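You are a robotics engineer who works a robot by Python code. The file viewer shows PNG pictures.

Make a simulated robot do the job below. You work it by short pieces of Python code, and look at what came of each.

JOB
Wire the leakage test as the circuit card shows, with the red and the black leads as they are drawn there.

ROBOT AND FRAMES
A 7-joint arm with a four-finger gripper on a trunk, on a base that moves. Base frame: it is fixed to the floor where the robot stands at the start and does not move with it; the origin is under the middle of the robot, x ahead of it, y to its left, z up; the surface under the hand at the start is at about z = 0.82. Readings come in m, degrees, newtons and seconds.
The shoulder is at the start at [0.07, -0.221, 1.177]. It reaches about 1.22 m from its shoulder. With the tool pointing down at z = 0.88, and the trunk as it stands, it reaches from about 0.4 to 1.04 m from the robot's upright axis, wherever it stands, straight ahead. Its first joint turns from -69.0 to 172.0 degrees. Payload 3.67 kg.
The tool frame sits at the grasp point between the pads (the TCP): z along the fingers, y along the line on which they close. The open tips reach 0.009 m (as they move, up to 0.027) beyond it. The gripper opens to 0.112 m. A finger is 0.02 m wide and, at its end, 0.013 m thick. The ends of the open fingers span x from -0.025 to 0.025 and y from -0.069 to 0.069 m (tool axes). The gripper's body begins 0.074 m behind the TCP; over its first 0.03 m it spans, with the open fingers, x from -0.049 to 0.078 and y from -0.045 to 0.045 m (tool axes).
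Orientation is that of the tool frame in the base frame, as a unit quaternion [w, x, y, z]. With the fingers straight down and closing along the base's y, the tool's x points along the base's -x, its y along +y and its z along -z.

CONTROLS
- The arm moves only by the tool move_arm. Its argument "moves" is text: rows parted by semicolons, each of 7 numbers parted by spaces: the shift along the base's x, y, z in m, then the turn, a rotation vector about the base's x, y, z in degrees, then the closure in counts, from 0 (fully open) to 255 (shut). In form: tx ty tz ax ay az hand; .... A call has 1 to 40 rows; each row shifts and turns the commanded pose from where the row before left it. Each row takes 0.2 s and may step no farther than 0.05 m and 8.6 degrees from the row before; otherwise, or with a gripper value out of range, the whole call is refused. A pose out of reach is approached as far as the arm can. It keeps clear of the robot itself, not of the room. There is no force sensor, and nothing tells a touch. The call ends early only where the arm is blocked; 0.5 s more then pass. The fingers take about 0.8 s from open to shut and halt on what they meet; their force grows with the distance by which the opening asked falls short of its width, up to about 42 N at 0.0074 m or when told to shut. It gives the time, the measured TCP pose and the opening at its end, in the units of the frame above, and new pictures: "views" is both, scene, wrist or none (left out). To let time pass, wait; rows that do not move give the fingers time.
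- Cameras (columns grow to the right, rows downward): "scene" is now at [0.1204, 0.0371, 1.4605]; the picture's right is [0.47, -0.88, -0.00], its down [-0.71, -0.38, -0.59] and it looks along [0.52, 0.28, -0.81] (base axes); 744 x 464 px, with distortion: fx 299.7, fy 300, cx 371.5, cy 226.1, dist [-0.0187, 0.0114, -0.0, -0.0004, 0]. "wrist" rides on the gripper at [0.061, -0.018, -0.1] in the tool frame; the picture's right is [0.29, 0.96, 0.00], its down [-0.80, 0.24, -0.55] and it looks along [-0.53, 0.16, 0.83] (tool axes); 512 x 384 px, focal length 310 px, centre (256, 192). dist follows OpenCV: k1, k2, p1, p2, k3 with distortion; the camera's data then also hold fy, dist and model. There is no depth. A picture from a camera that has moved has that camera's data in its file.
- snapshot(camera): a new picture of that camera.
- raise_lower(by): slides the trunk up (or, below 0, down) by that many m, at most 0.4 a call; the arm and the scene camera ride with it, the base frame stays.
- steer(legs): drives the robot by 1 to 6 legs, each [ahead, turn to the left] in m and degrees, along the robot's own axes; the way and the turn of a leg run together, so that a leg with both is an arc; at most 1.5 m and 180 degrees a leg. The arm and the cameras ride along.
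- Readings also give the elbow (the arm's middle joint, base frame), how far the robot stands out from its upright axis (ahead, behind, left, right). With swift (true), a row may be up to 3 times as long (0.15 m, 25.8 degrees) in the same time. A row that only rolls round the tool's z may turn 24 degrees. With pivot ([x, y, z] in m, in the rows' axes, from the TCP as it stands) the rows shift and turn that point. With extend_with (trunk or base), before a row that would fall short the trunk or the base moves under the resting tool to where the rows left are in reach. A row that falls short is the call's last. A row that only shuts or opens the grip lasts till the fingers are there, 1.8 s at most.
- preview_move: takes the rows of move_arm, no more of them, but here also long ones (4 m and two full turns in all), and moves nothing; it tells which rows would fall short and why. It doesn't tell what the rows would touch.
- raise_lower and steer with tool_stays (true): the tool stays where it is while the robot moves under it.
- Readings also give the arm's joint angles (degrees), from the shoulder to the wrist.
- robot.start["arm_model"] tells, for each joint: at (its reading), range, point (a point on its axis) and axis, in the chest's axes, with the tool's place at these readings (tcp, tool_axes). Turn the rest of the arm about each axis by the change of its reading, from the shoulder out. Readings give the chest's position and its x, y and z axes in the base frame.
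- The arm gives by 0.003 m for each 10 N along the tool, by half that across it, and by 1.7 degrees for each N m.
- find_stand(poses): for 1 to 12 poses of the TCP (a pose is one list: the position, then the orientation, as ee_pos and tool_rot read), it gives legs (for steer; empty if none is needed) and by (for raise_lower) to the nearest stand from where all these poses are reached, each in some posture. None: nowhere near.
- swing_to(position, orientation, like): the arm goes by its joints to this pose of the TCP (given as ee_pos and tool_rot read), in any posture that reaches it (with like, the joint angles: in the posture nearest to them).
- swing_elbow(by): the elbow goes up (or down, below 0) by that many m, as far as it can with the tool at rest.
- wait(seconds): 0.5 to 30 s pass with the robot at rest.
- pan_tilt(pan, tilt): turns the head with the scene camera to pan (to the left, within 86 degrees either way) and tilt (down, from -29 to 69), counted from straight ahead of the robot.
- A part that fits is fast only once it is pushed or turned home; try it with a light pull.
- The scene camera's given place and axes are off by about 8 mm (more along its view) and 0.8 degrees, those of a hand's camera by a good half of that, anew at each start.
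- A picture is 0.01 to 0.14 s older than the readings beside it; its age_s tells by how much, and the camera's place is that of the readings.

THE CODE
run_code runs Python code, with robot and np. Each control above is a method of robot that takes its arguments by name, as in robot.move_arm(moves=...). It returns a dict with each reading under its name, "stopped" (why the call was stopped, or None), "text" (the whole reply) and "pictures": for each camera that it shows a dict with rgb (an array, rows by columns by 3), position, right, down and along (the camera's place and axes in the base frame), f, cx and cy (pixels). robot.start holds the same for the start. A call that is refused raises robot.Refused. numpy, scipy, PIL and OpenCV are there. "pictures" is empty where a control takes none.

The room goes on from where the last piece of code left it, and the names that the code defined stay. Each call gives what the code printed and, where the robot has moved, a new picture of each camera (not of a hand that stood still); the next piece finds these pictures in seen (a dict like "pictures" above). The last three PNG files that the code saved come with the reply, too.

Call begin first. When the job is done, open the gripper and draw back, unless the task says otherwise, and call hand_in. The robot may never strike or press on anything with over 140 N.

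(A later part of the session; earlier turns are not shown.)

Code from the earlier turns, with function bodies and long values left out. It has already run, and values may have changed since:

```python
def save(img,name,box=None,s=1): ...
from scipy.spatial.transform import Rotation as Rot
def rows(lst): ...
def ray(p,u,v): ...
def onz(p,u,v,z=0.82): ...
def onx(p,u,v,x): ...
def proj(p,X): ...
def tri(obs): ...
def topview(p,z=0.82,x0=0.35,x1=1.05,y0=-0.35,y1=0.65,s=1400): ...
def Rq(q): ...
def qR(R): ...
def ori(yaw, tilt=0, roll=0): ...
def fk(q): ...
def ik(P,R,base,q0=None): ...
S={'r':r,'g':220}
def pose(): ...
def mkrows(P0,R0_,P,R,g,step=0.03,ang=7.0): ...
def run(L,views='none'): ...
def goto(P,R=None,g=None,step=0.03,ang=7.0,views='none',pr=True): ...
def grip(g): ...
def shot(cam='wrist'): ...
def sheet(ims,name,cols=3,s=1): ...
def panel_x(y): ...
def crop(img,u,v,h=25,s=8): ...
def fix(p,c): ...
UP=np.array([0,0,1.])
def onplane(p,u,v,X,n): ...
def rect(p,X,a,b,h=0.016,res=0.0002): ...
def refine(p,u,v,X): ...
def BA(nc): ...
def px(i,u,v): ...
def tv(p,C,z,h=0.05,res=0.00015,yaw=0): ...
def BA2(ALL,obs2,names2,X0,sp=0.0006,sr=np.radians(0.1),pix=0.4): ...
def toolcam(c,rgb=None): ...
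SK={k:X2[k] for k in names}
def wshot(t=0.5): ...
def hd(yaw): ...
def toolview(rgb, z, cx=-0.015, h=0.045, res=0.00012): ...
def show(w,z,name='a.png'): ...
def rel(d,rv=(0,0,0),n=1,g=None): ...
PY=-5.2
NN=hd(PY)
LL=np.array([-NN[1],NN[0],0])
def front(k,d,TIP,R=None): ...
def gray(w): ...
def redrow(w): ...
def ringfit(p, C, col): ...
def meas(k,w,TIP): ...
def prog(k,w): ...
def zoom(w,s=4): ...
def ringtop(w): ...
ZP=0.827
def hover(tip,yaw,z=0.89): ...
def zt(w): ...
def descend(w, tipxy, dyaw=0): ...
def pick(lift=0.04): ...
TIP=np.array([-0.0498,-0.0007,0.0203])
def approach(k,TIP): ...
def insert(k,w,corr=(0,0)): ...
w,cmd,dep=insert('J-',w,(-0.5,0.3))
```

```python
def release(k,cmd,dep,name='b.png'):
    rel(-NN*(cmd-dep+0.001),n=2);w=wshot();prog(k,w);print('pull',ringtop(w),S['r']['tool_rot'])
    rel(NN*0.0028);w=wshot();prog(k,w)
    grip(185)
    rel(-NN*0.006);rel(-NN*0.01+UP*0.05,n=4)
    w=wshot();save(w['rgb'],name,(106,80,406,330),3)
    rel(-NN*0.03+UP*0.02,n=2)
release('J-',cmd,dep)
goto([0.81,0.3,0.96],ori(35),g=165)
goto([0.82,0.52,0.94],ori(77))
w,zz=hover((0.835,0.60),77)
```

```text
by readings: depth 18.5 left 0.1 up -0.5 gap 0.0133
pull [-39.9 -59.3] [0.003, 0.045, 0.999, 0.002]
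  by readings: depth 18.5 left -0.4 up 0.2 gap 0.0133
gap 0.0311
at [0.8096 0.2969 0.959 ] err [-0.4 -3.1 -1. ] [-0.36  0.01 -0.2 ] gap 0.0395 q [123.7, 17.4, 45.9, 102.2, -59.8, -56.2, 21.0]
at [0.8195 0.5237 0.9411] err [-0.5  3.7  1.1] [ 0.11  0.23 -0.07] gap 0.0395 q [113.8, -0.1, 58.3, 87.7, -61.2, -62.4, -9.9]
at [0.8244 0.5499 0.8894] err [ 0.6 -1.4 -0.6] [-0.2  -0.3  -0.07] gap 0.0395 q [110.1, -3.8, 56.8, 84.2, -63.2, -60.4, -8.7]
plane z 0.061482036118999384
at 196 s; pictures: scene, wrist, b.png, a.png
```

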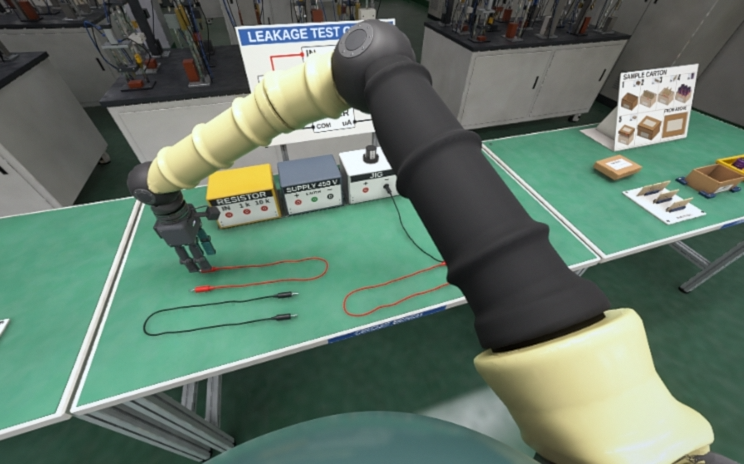

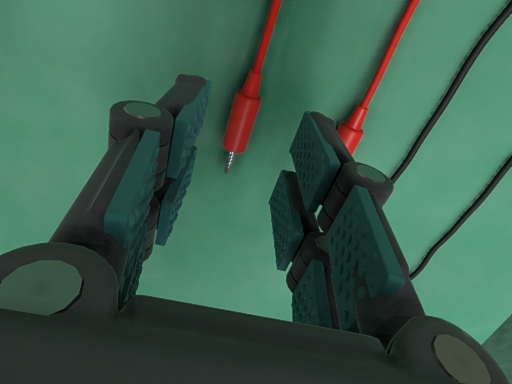

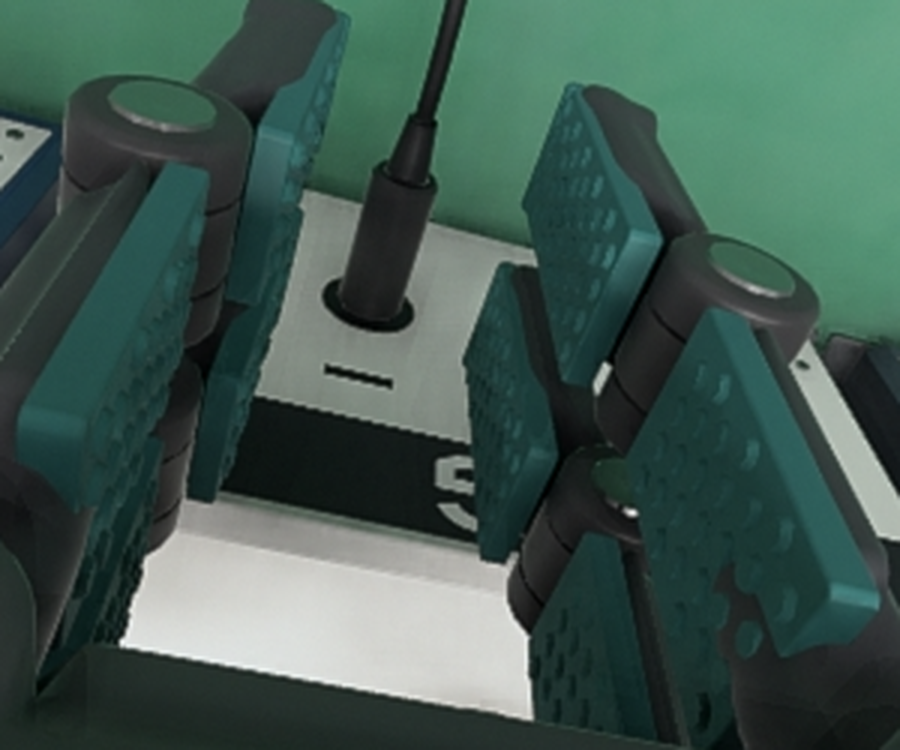

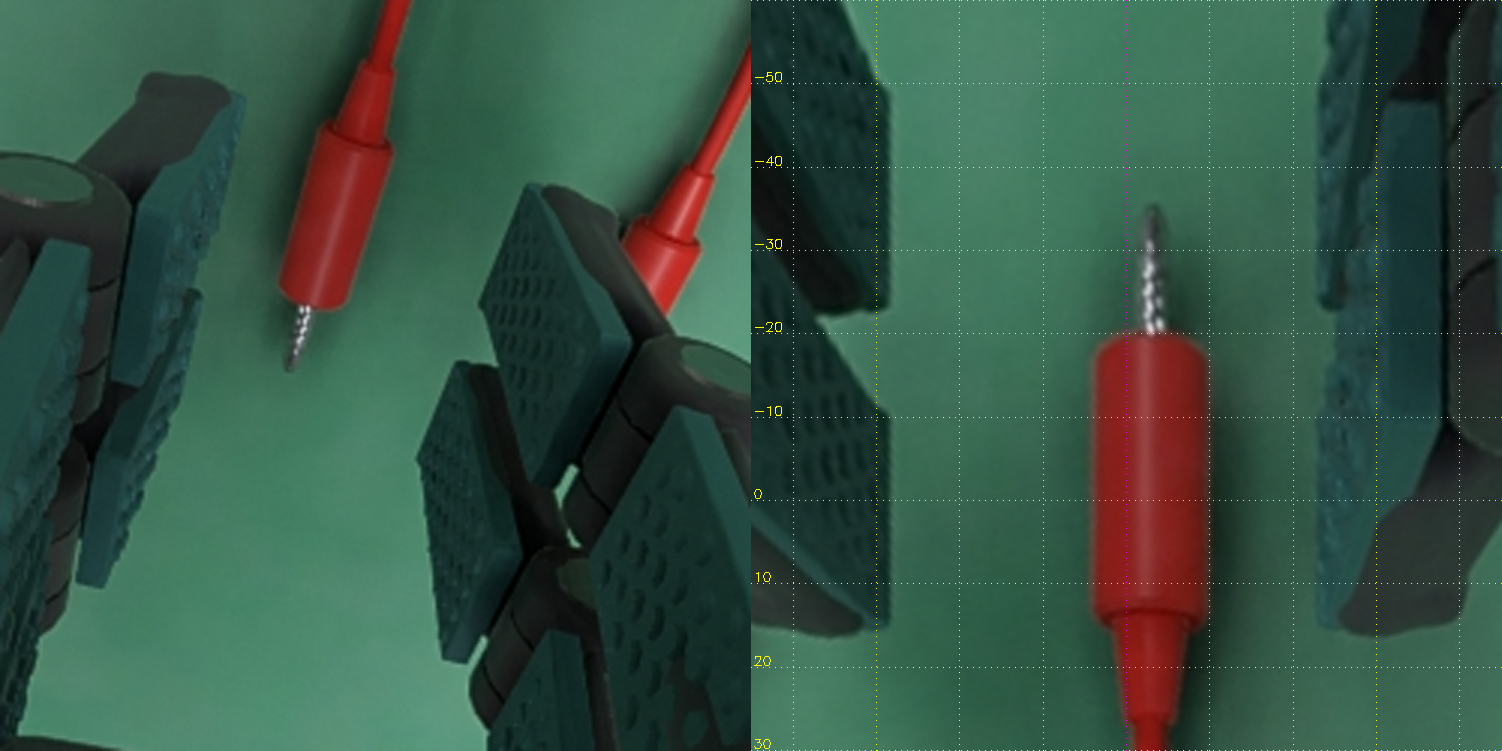

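```python
w=descend(w,(-35.6,-3.1))
```

```text
z 0.8475276144949039
at 200 s; pictures: scene, wrist, a.png
```

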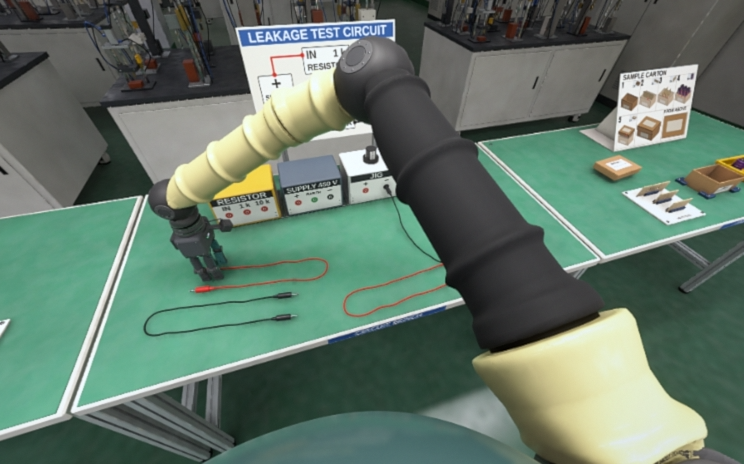

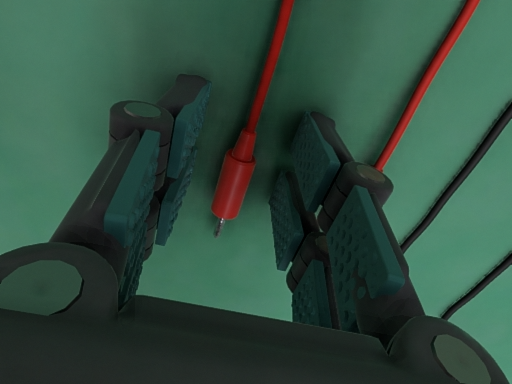

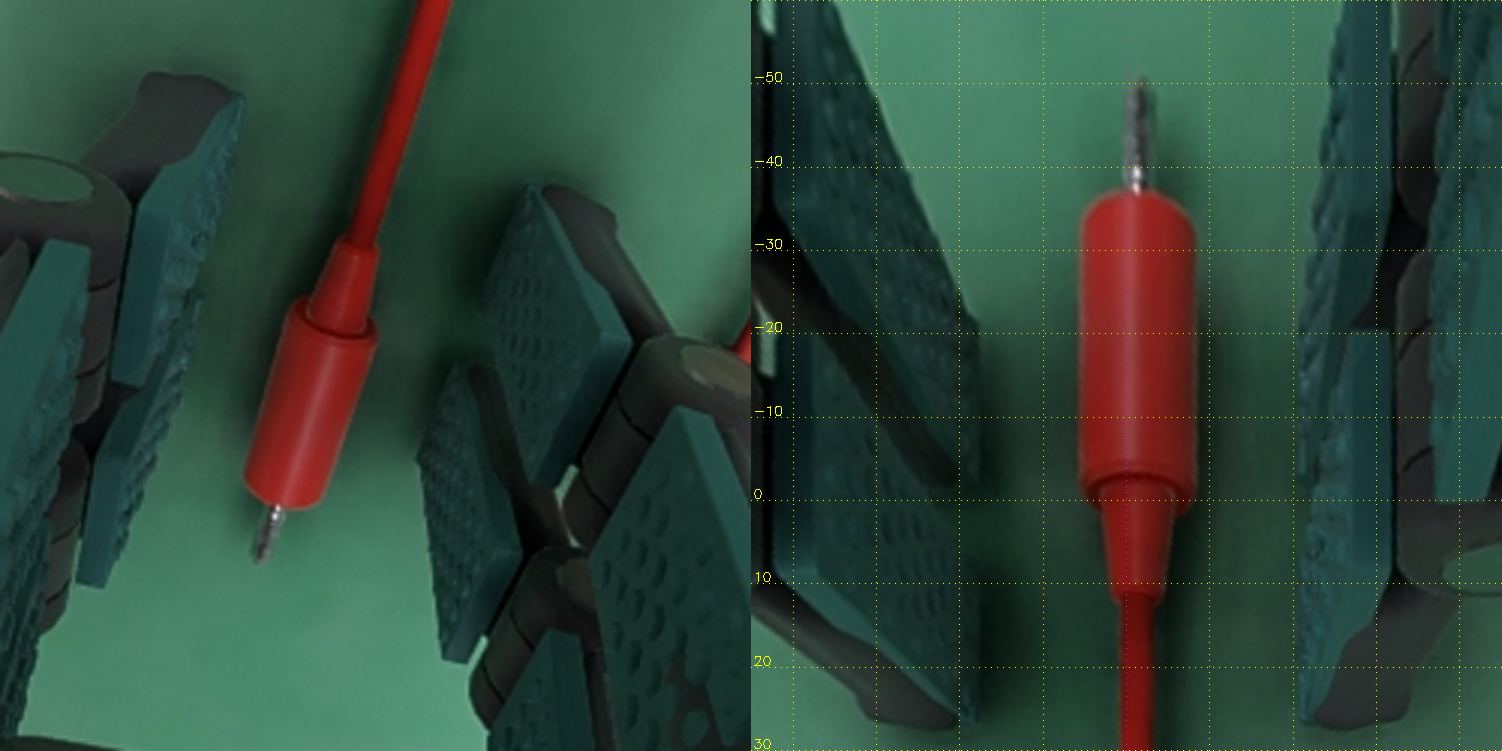

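```python
rel(w['Rt']@[-0.0005,-0.0006,0])
w,za=pick()
```

```text
gap 0.0218
gap 0.0141
axis z in tool 0.020842558204807515 [np.float64(0.8477920180301481), np.float64(0.8478930983794668)]
gap 0.0141
at 205 s; pictures: scene, wrist, a.png
```

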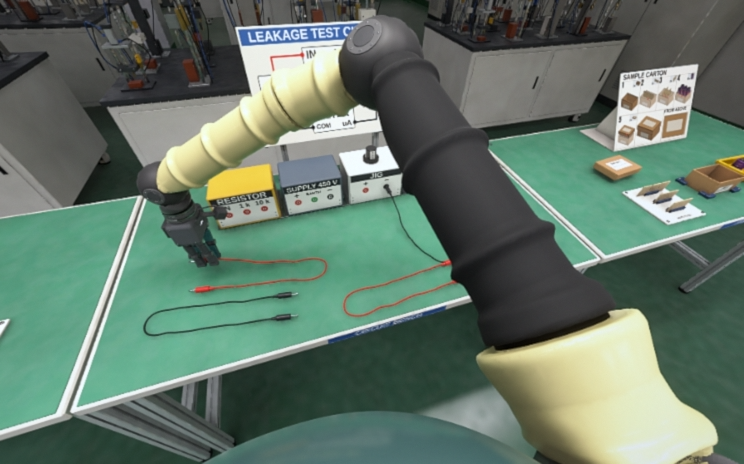

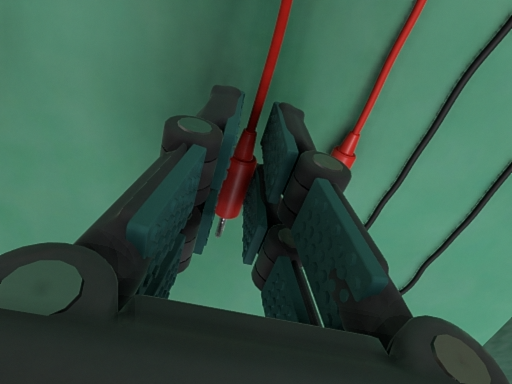

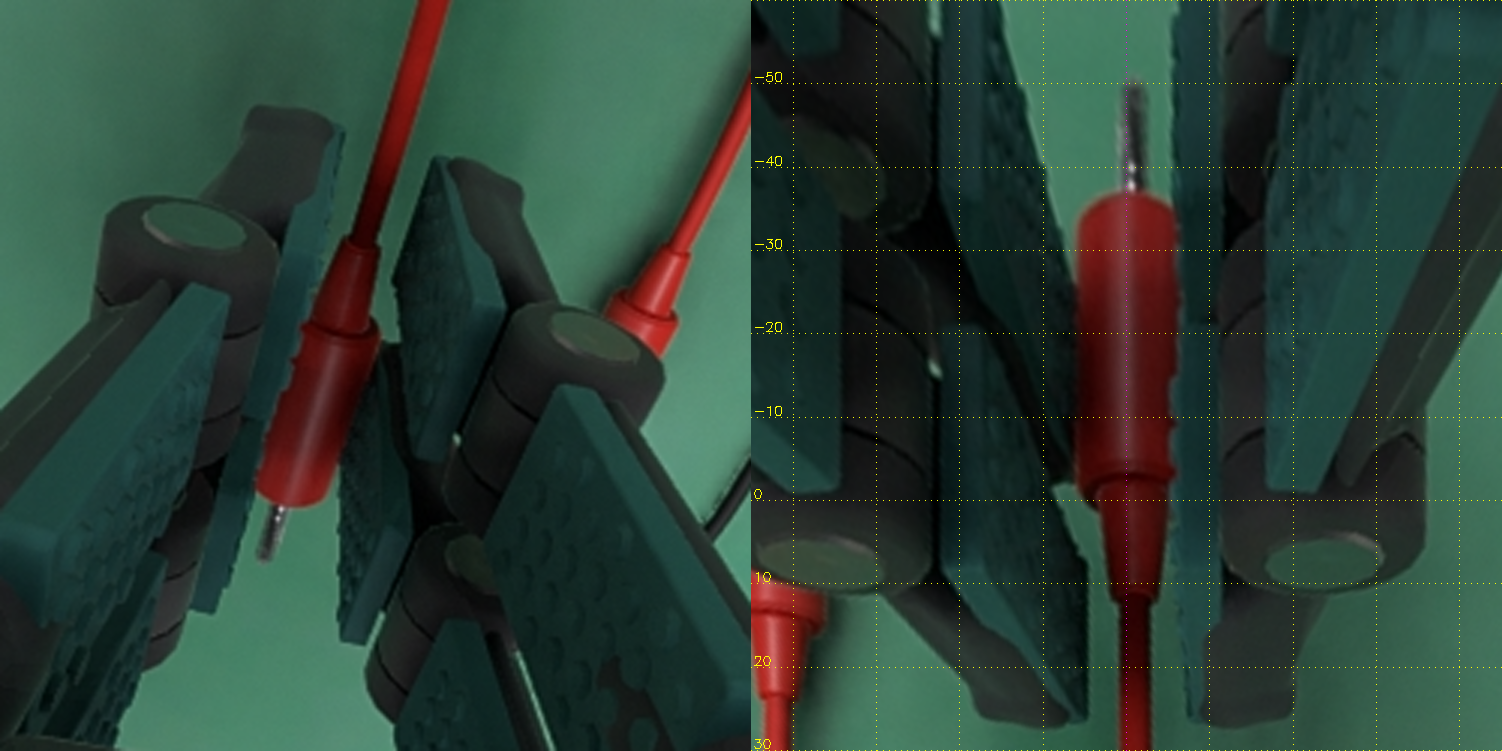

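```python
def meas(k,w,TIP):
    w=dict(w);sh=(w['P']-w['Pt'])/2;w['position']=w['position']+sh
    C,rad,n=ringfit(w,SK[k].copy(),1.0)
    T=w['Pt']+sh+w['Rt']@TIP;d=C-T
    print('%s: ahead %.1f left %.1f up %.1f | r %.2f n %d | ring-vs-map %s gap %.4f'%(k,d@NN*1000,d@LL*1000,d[2]*1000,rad*1000,n,np.round((C-SK[k])*1000,1),S['r']['finger_gap']))
    return d,C
TIP=np.array([-0.0498,-0.0007,0.0205])
goto([0.84,0.52,0.93],ori(45),step=0.02)
w=approach('IN',TIP)
```

```text
at [0.842  0.5193 0.9316] err [ 2.  -0.7  1.6] [-0.11 -0.04  0.18] gap 0.0141 q [115.4, -2.5, 53.8, 84.6, -56.4, -59.8, 17.6]
at [0.8843 0.4824 0.9357] err [-1.3 -0.1  0.4] [ 0.13  0.34 -0.07] gap 0.0141 q [118.0, -3.8, 46.2, 80.1, -46.8, -57.1, 57.6]
at [0.9007 0.4805 0.8943] err [ 2.2 -0.9 -1. ] [-0.12 -0.11 -0.3 ] gap 0.0141 q [114.9, -5.4, 44.0, 77.2, -47.3, -55.1, 56.9]
IN: ahead 21.9 left 0.4 up -0.5 | r 10.46 n 54 | ring-vs-map [ 0.   0.3 -0.5] gap 0.0141
IN: ahead 8.5 left 0.2 up 0.5 | r 10.45 n 47 | ring-vs-map [-0.  -0.3  0.1] gap 0.0141
IN: ahead 2.8 left 0.1 up 0.4 | r 10.43 n 42 | ring-vs-map [ 0.   0.  -0.6] gap 0.0141
at 212 s; pictures: scene, wrist, a.png, b.png
```

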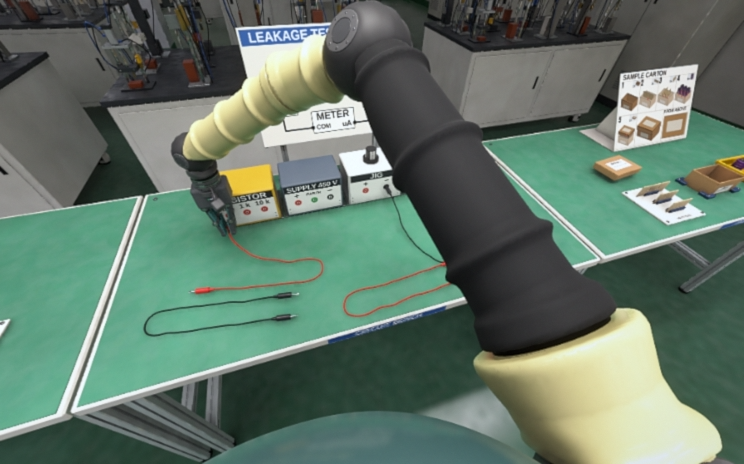

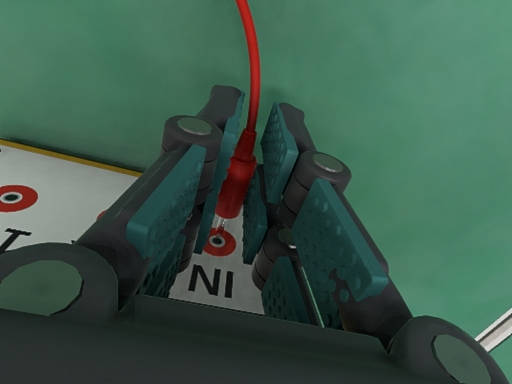

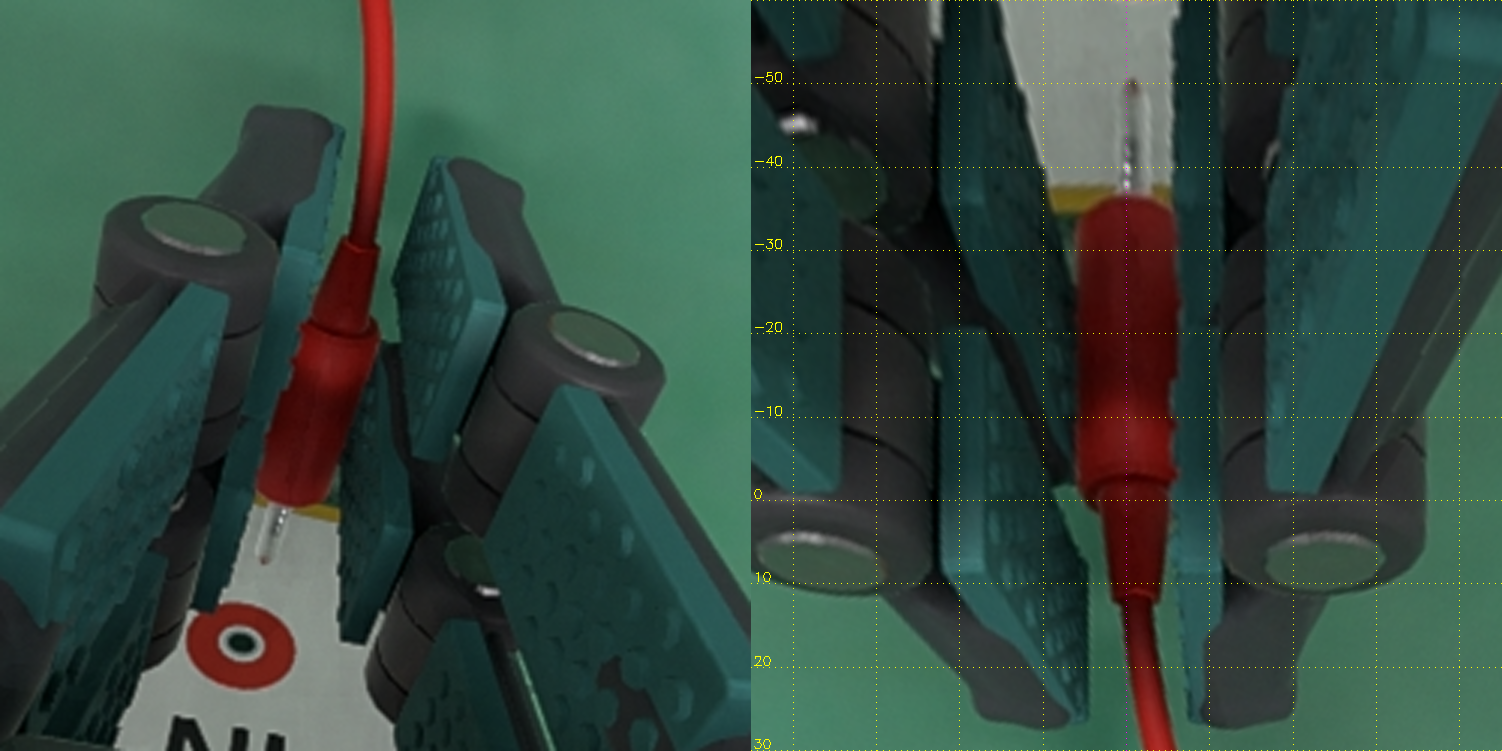

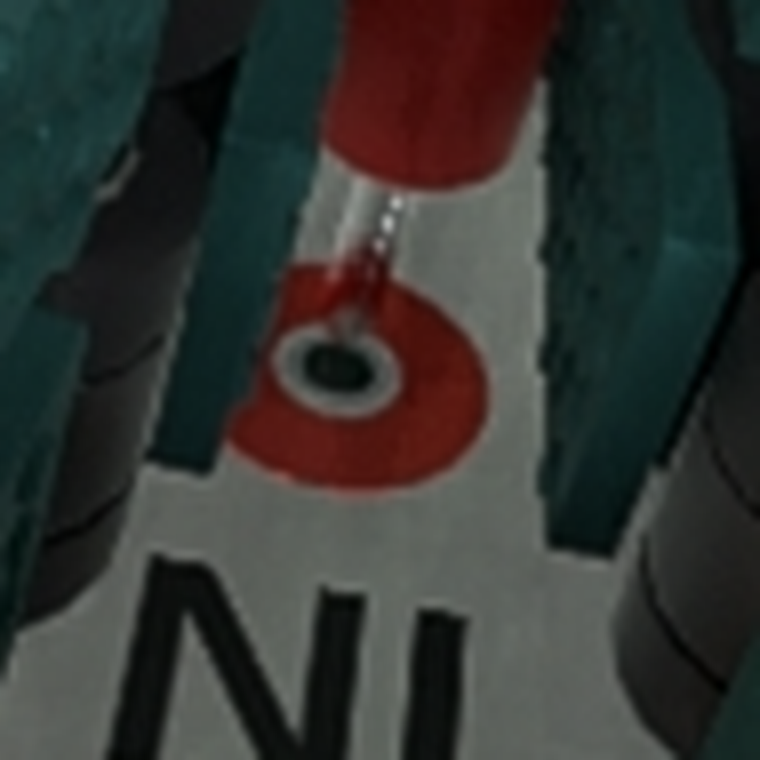

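```python
w,cmd,dep=insert('IN',w,(0,0.3))
```

```text
by readings: depth -2.8 left 0.1 up 1.0 gap 0.0141
  by readings: depth 0.1 left 0.9 up -0.5 gap 0.0141
  by readings: depth 2.2 left -0.2 up -0.8 gap 0.0141
  by readings: depth 5.2 left -0.4 up -0.5 gap 0.0141
  by readings: depth 9.3 left -0.3 up -0.8 gap 0.0141
  by readings: depth 12.1 left 0.2 up -0.3 gap 0.0141
  by readings: depth 13.3 left -0.8 up -1.5 gap 0.0141
  by readings: depth 17.0 left -0.0 up -0.4 gap 0.0141
  by readings: depth 17.4 left 0.3 up -0.8 gap 0.0141
  by readings: depth 17.1 left 0.5 up -1.3 gap 0.0141
cmd 0.02520218713075887 dep 0.017056089861776803 [-39.8 -61.6] [-0.006, 0.043, 0.999, 0.0]
at 223 s; pictures: scene, wrist, a.png
```

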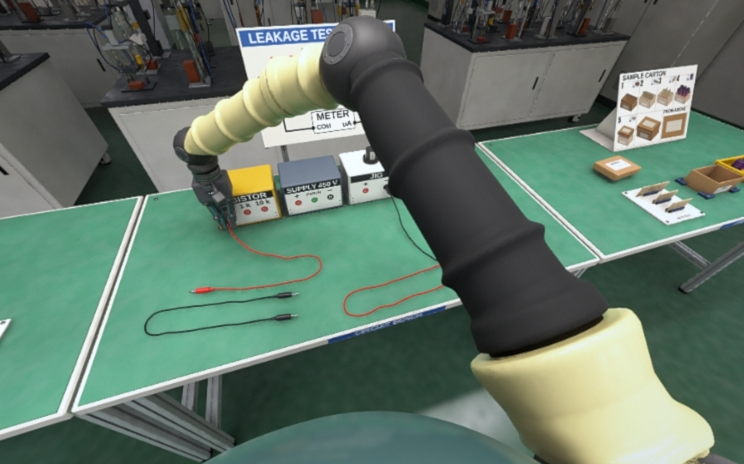

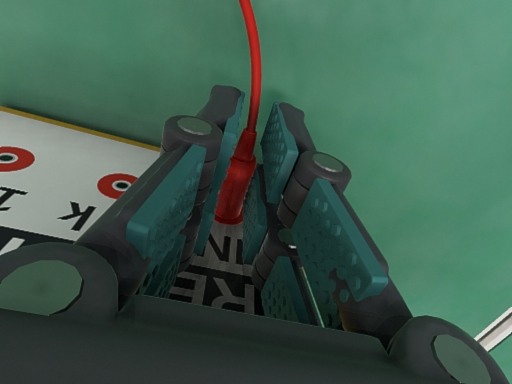

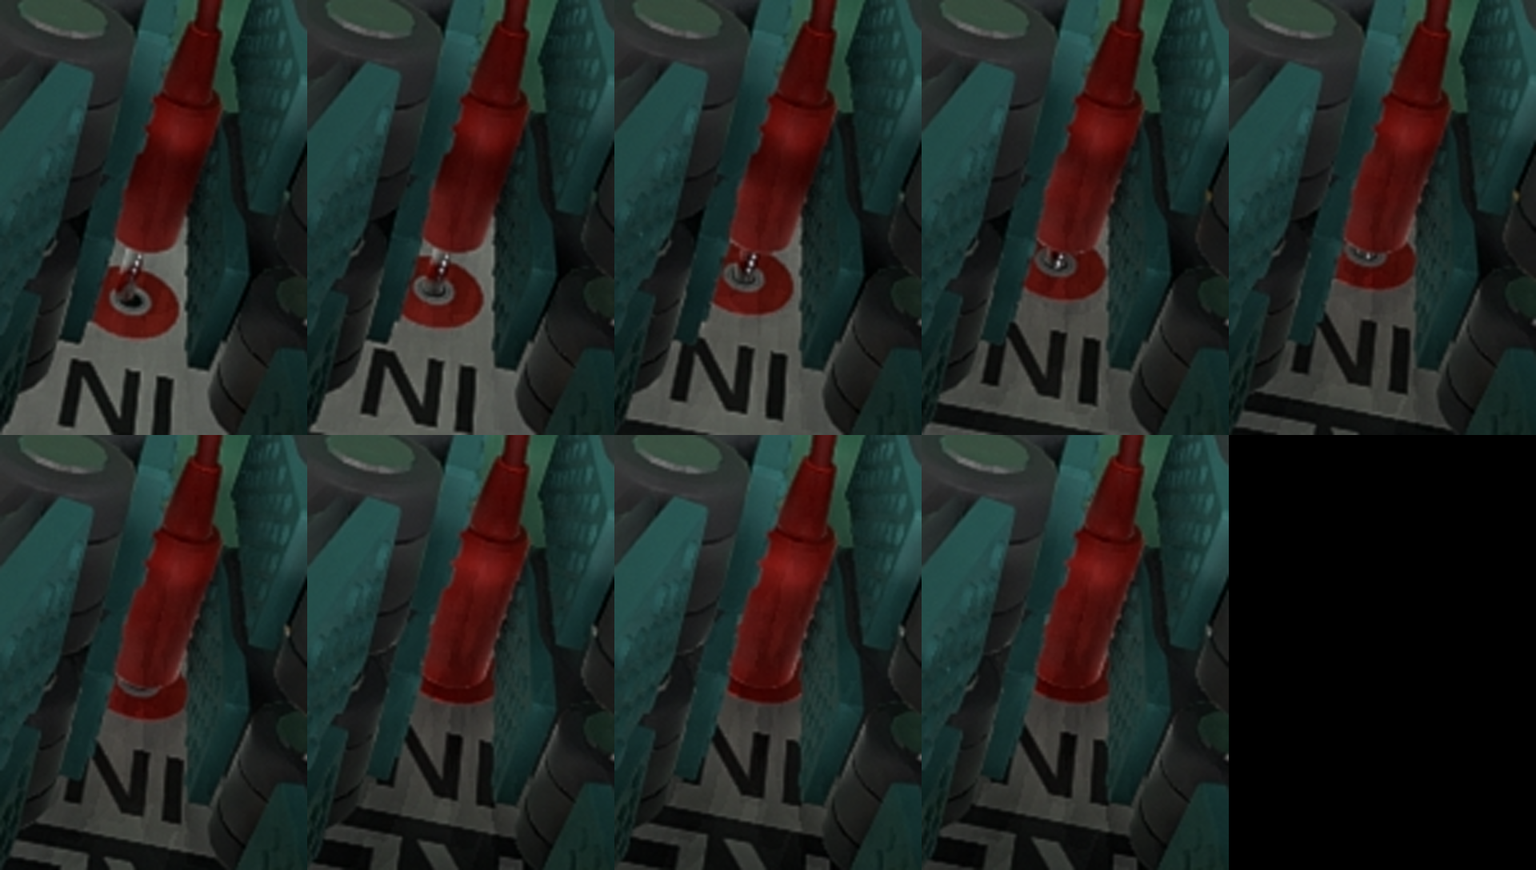

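```python
release('IN',cmd,dep)
def prev(P,R):
    P0,Rc=pose();d=np.array(P)-P0;rv=Rot.from_matrix(R@Rc.T).as_rotvec(degrees=True)
    print(robot.preview_move(moves=rows([list(d)+list(rv)+[S['g']]]))['text'])
prev([0.68,0.40,0.89],ori(-102))
prev([0.62,0.41,0.847],ori(-102))
```

```text
by readings: depth 17.4 left 0.7 up -1.1 gap 0.0141
pull [-40.4 -62.1] [0.003, 0.044, 0.999, 0.001]
  by readings: depth 17.9 left -0.2 up -0.8 gap 0.0141
gap 0.0304
every row is in reach
every row is in reach
at 229 s; pictures: scene, wrist, b.png
```

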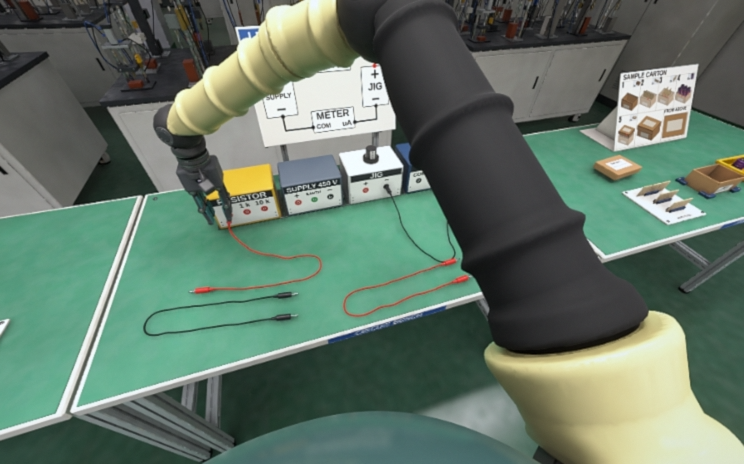

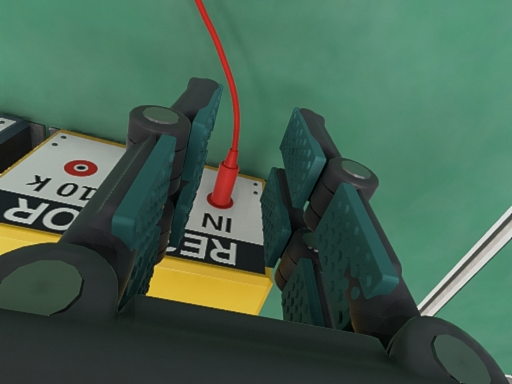

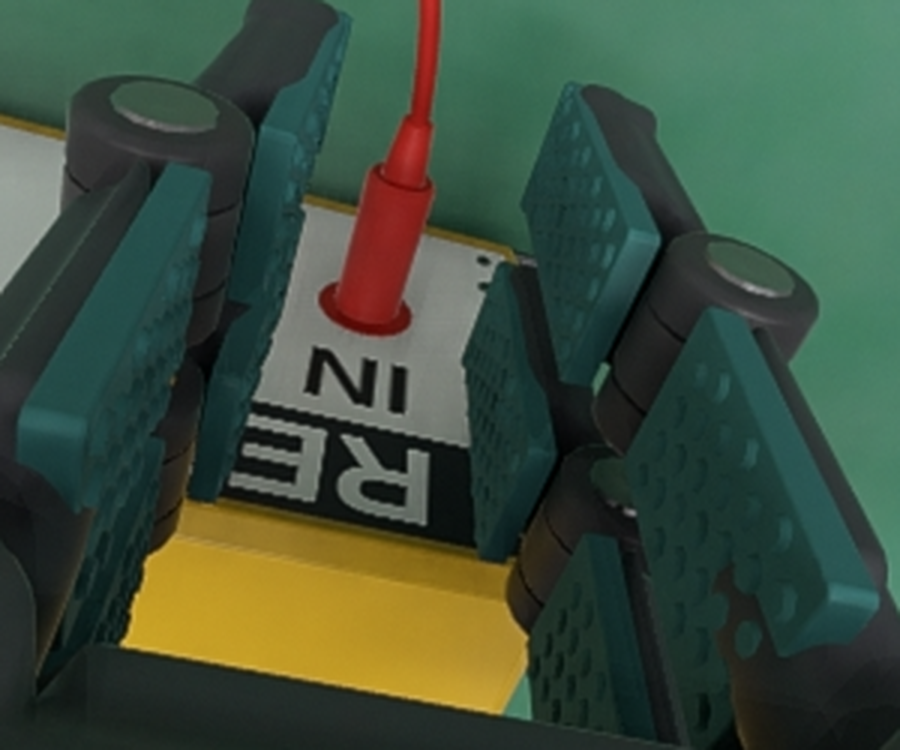

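```python
goto([0.72,0.42,0.95],ori(-75),g=165)
w,zz=hover((0.670,0.352),-102)
```

```text
at [0.7191 0.4195 0.9481] err [-0.9 -0.5 -1.9] [ 0.02 -0.16  0.44] gap 0.0392 q [139.3, -7.6, 33.1, 110.0, -28.6, -34.6, 122.4]
at [0.6801 0.4021 0.8907] err [-0.3  1.2  0.7] [ 0.16 -0.02 -0.34] gap 0.0392 q [139.7, -14.3, 27.2, 115.5, -18.3, -23.6, 142.3]
plane z 0.06250301560649063
at 233 s; pictures: scene, wrist, a.png
```

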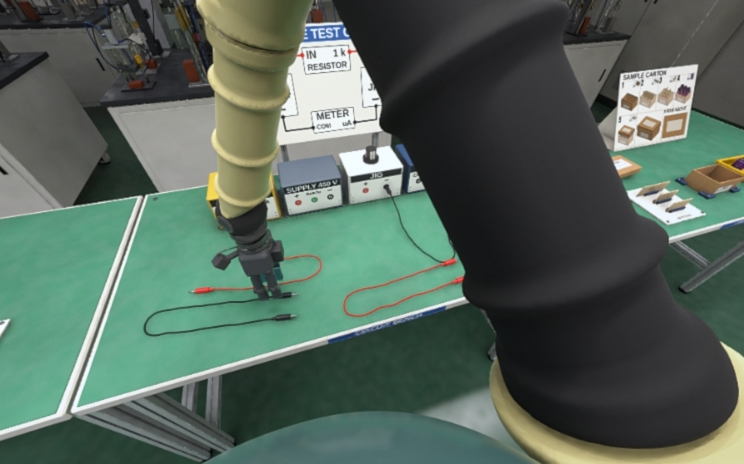

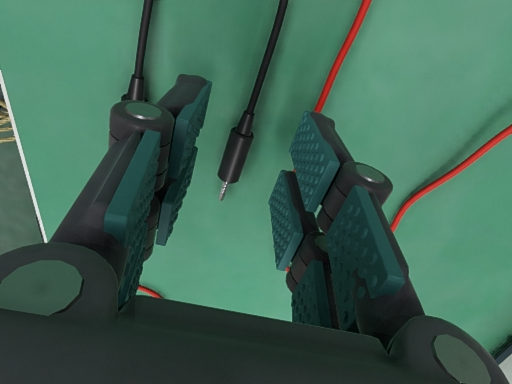

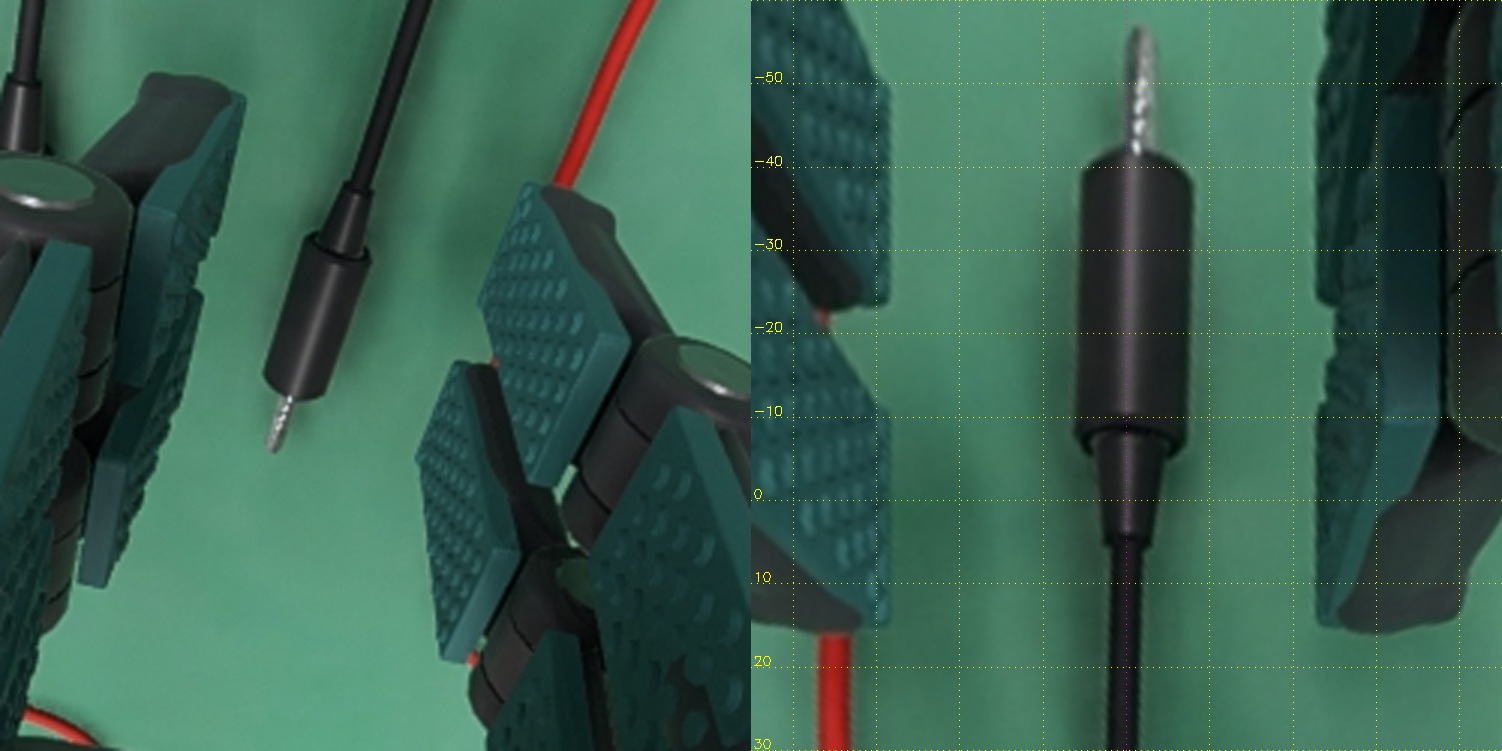

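```python
grip(187)
w=descend(w,(-57,-1.7),-1.5)
```

```text
gap 0.0304
z 0.8480459385157274
at 238 s; pictures: scene, wrist, a.png
```

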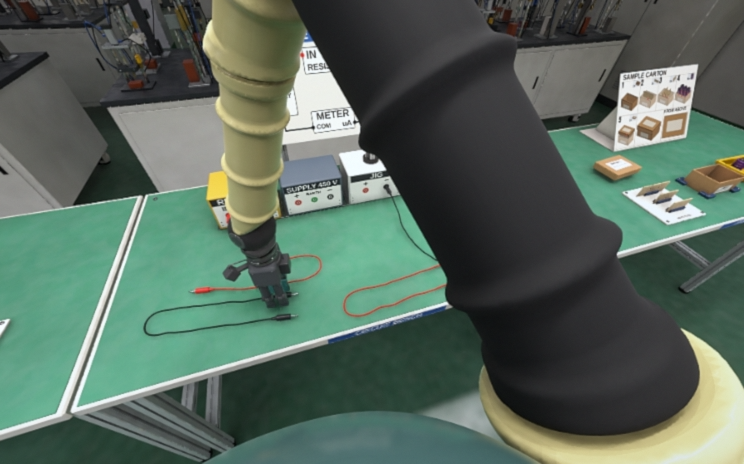

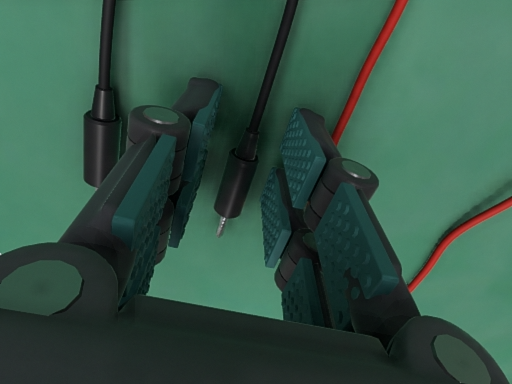

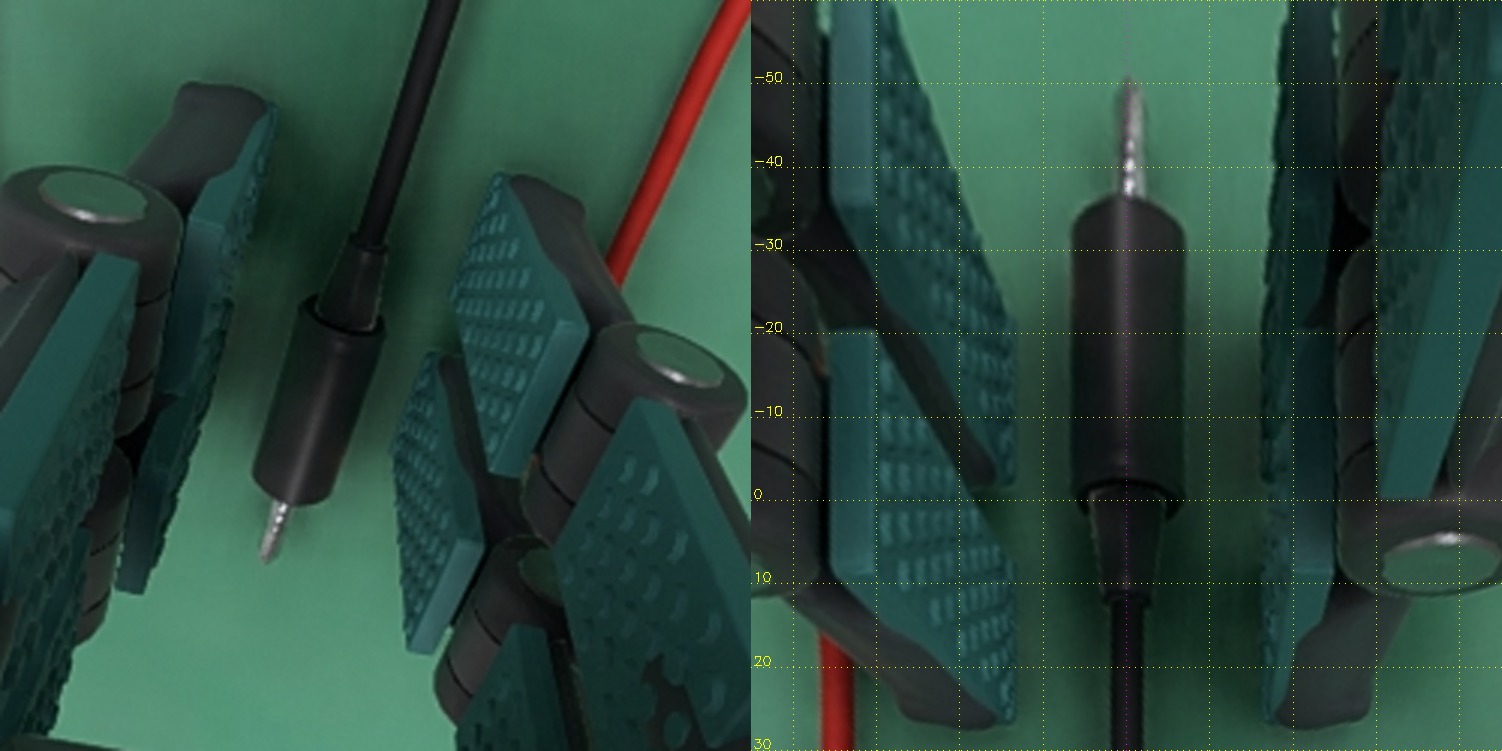

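```python
rel([0,0,-0.0005])
w,za=pick()
```

```text
gap 0.0215
gap 0.014
axis z in tool 0.02064235115723667 [np.float64(0.8478925331542946), np.float64(0.8473921691601787)]
gap 0.014
at 243 s; pictures: scene, wrist, a.png
```

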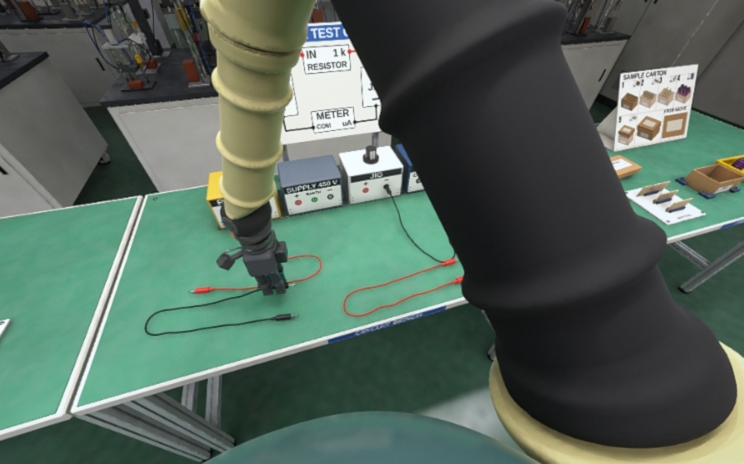

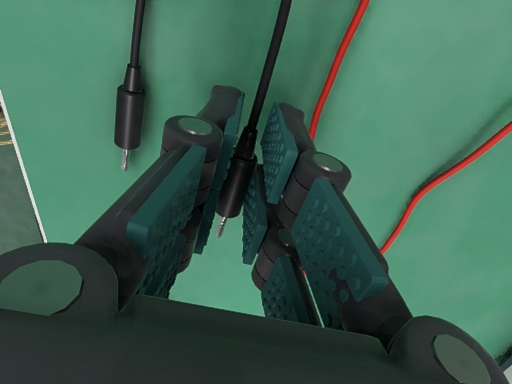

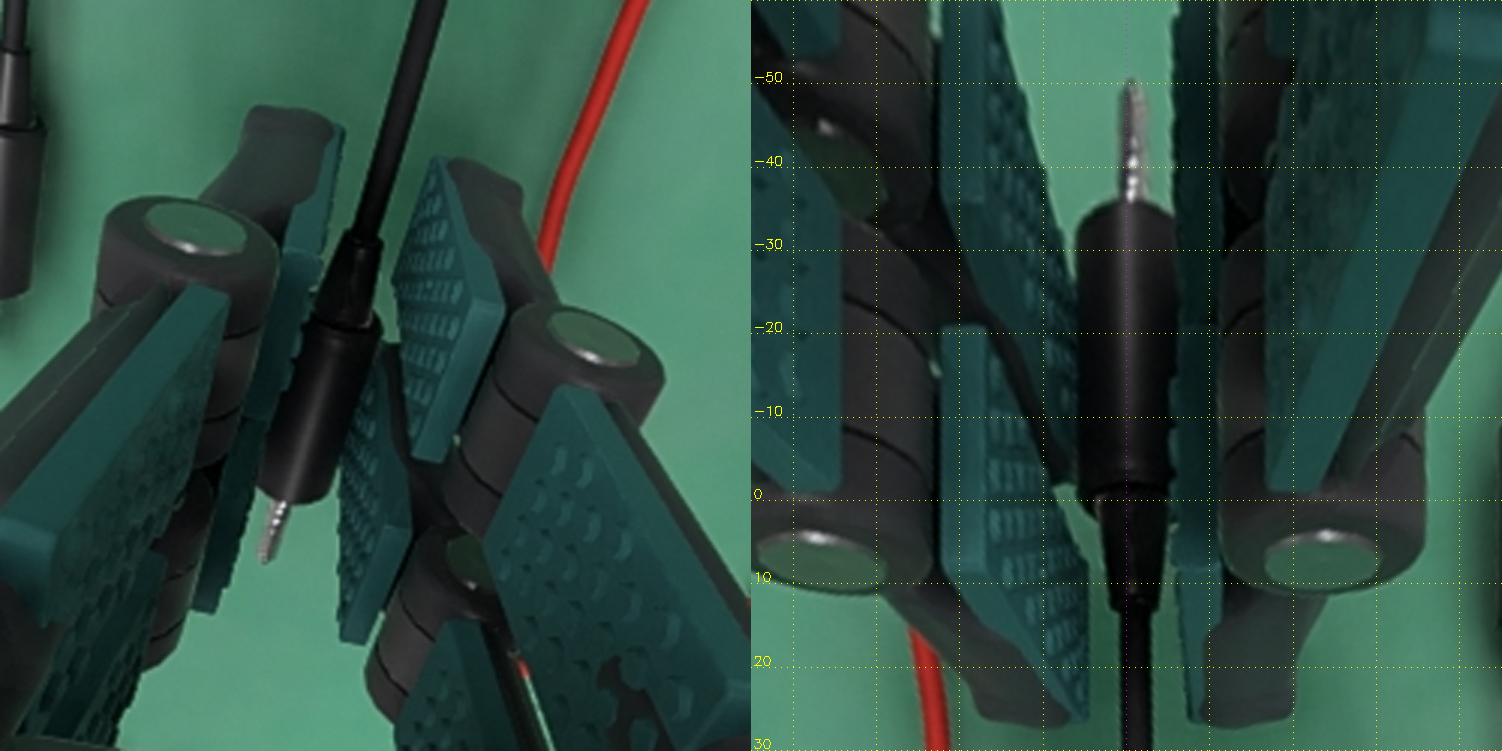

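```python
TIP=np.array([-0.0498,-0.0006,0.0204])
goto([0.68,0.34,0.95],ori(-95),step=0.02)
goto([0.76,0.19,0.96],ori(-45),step=0.02)
w=approach('S-',TIP)
```

```text
at [0.6793 0.3403 0.9516] err [-0.7  0.3  1.6] [-0.07  0.25 -0.11] gap 0.014 q [144.4, -5.4, 26.5, 119.1, -23.3, -28.8, 134.1]
at [0.7603 0.1891 0.9576] err [ 0.3 -0.9 -2.4] [ 0.19  0.17 -0.03] gap 0.014 q [136.7, 16.7, 25.9, 111.6, -46.4, -41.8, 86.0]
at [0.8597 0.1843 0.9337] err [ 0.6  0.6 -1.6] [ 0.01  0.11 -0.07] gap 0.014 q [124.8, 20.1, 35.0, 96.5, -53.2, -51.9, 45.4]
at [0.8719 0.1819 0.8959] err [-0.2 -0.6  0.6] [-0.12 -0.22  0.39] gap 0.014 q [121.3, 19.0, 34.4, 94.3, -54.8, -49.8, 45.2]
S-: ahead 22.3 left 0.8 up -0.6 | r 10.33 n 56 | ring-vs-map [-0.  -0.   0.7] gap 0.0140
S-: ahead 9.0 left -0.3 up -0.2 | r 10.36 n 48 | ring-vs-map [0.  0.4 0.4] gap 0.0140
S-: ahead 3.1 left -0.4 up -0.2 | r 10.41 n 42 | ring-vs-map [-0.  -0.   1.1] gap 0.0140
at 253 s; pictures: scene, wrist, a.png, b.png
```

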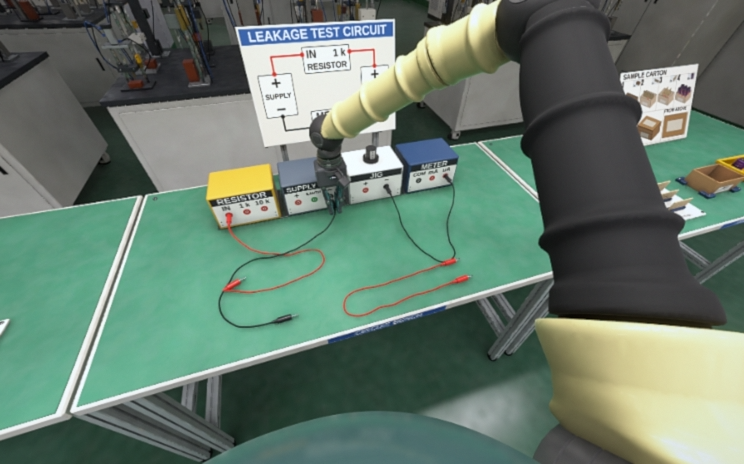

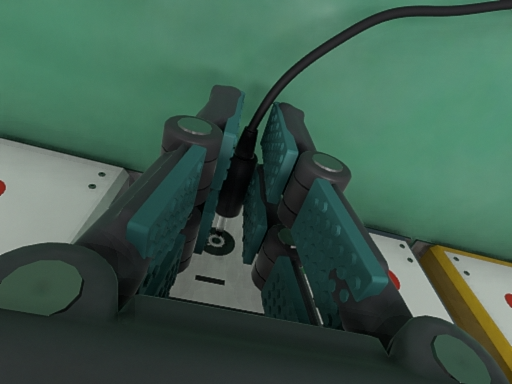

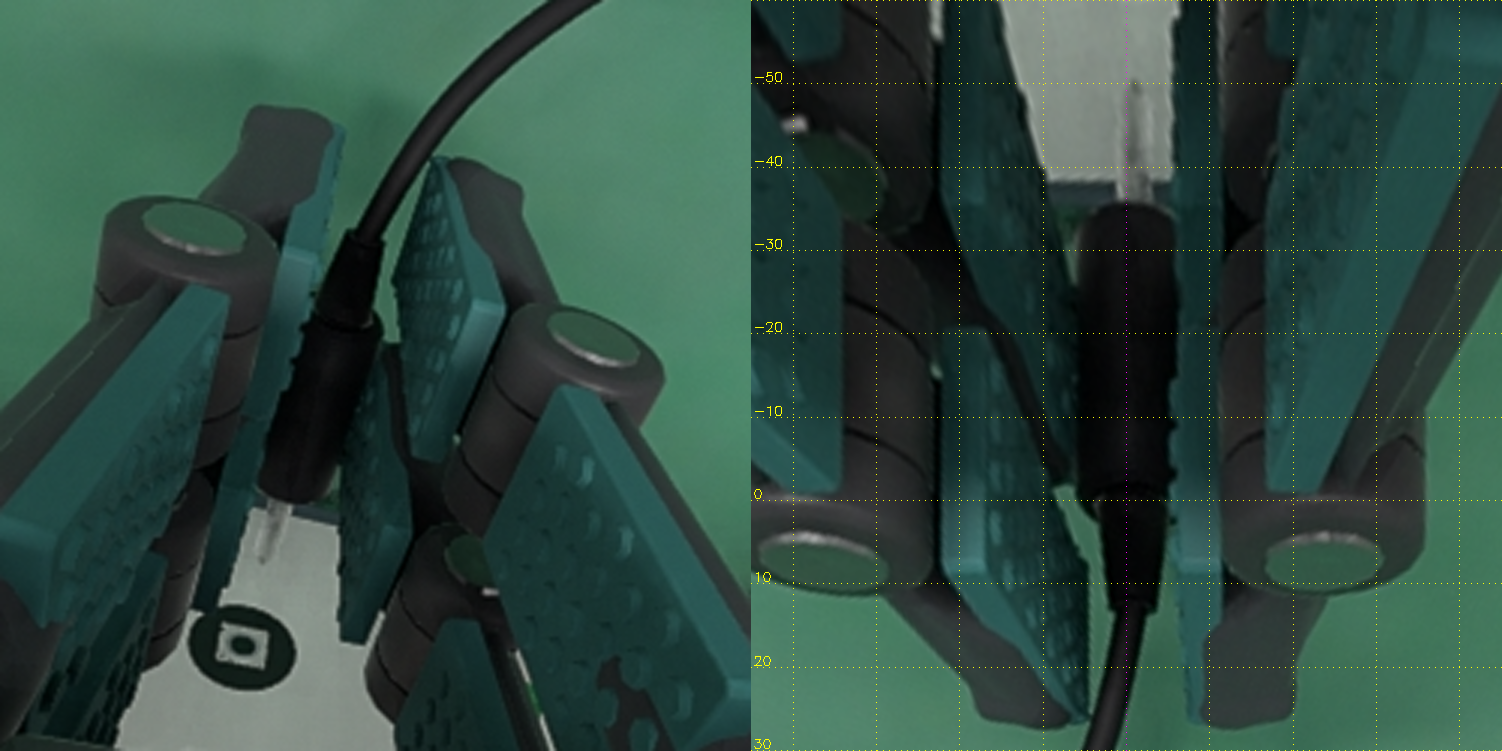

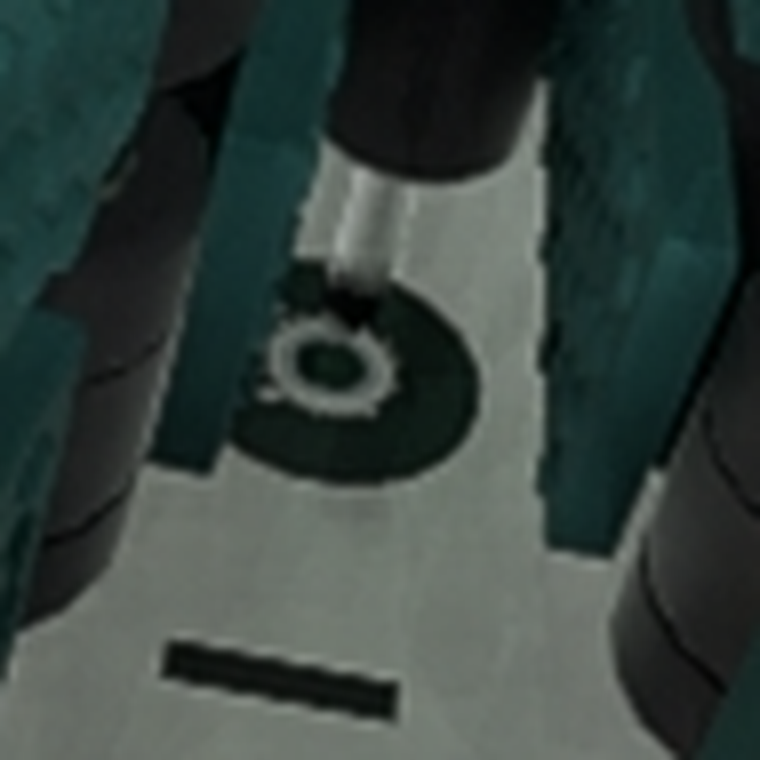

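```python
w,cmd,dep=insert('S-',w,(-0.3,0))
```

```text
by readings: depth -3.1 left -0.4 up -1.4 gap 0.0140
  by readings: depth -0.0 left 0.1 up -1.7 gap 0.0140
  by readings: depth 2.2 left -0.2 up -0.9 gap 0.0140
  by readings: depth 4.1 left -0.4 up 0.6 gap 0.0140
  by readings: depth 9.3 left -0.6 up 0.1 gap 0.0140
  by readings: depth 12.6 left -0.6 up 0.4 gap 0.0140
  by readings: depth 13.7 left -0.9 up 0.2 gap 0.0140
  by readings: depth 18.0 left -0.3 up 0.3 gap 0.0140
  by readings: depth 18.4 left -1.4 up 0.8 gap 0.0140
  by readings: depth 19.0 left -1.0 up 0.4 gap 0.0140
cmd 0.024905839853659115 dep 0.018957988121535926 [-39.2 -57.9] [-0.008, 0.041, 0.999, 0.001]
at 263 s; pictures: scene, wrist, a.png
```

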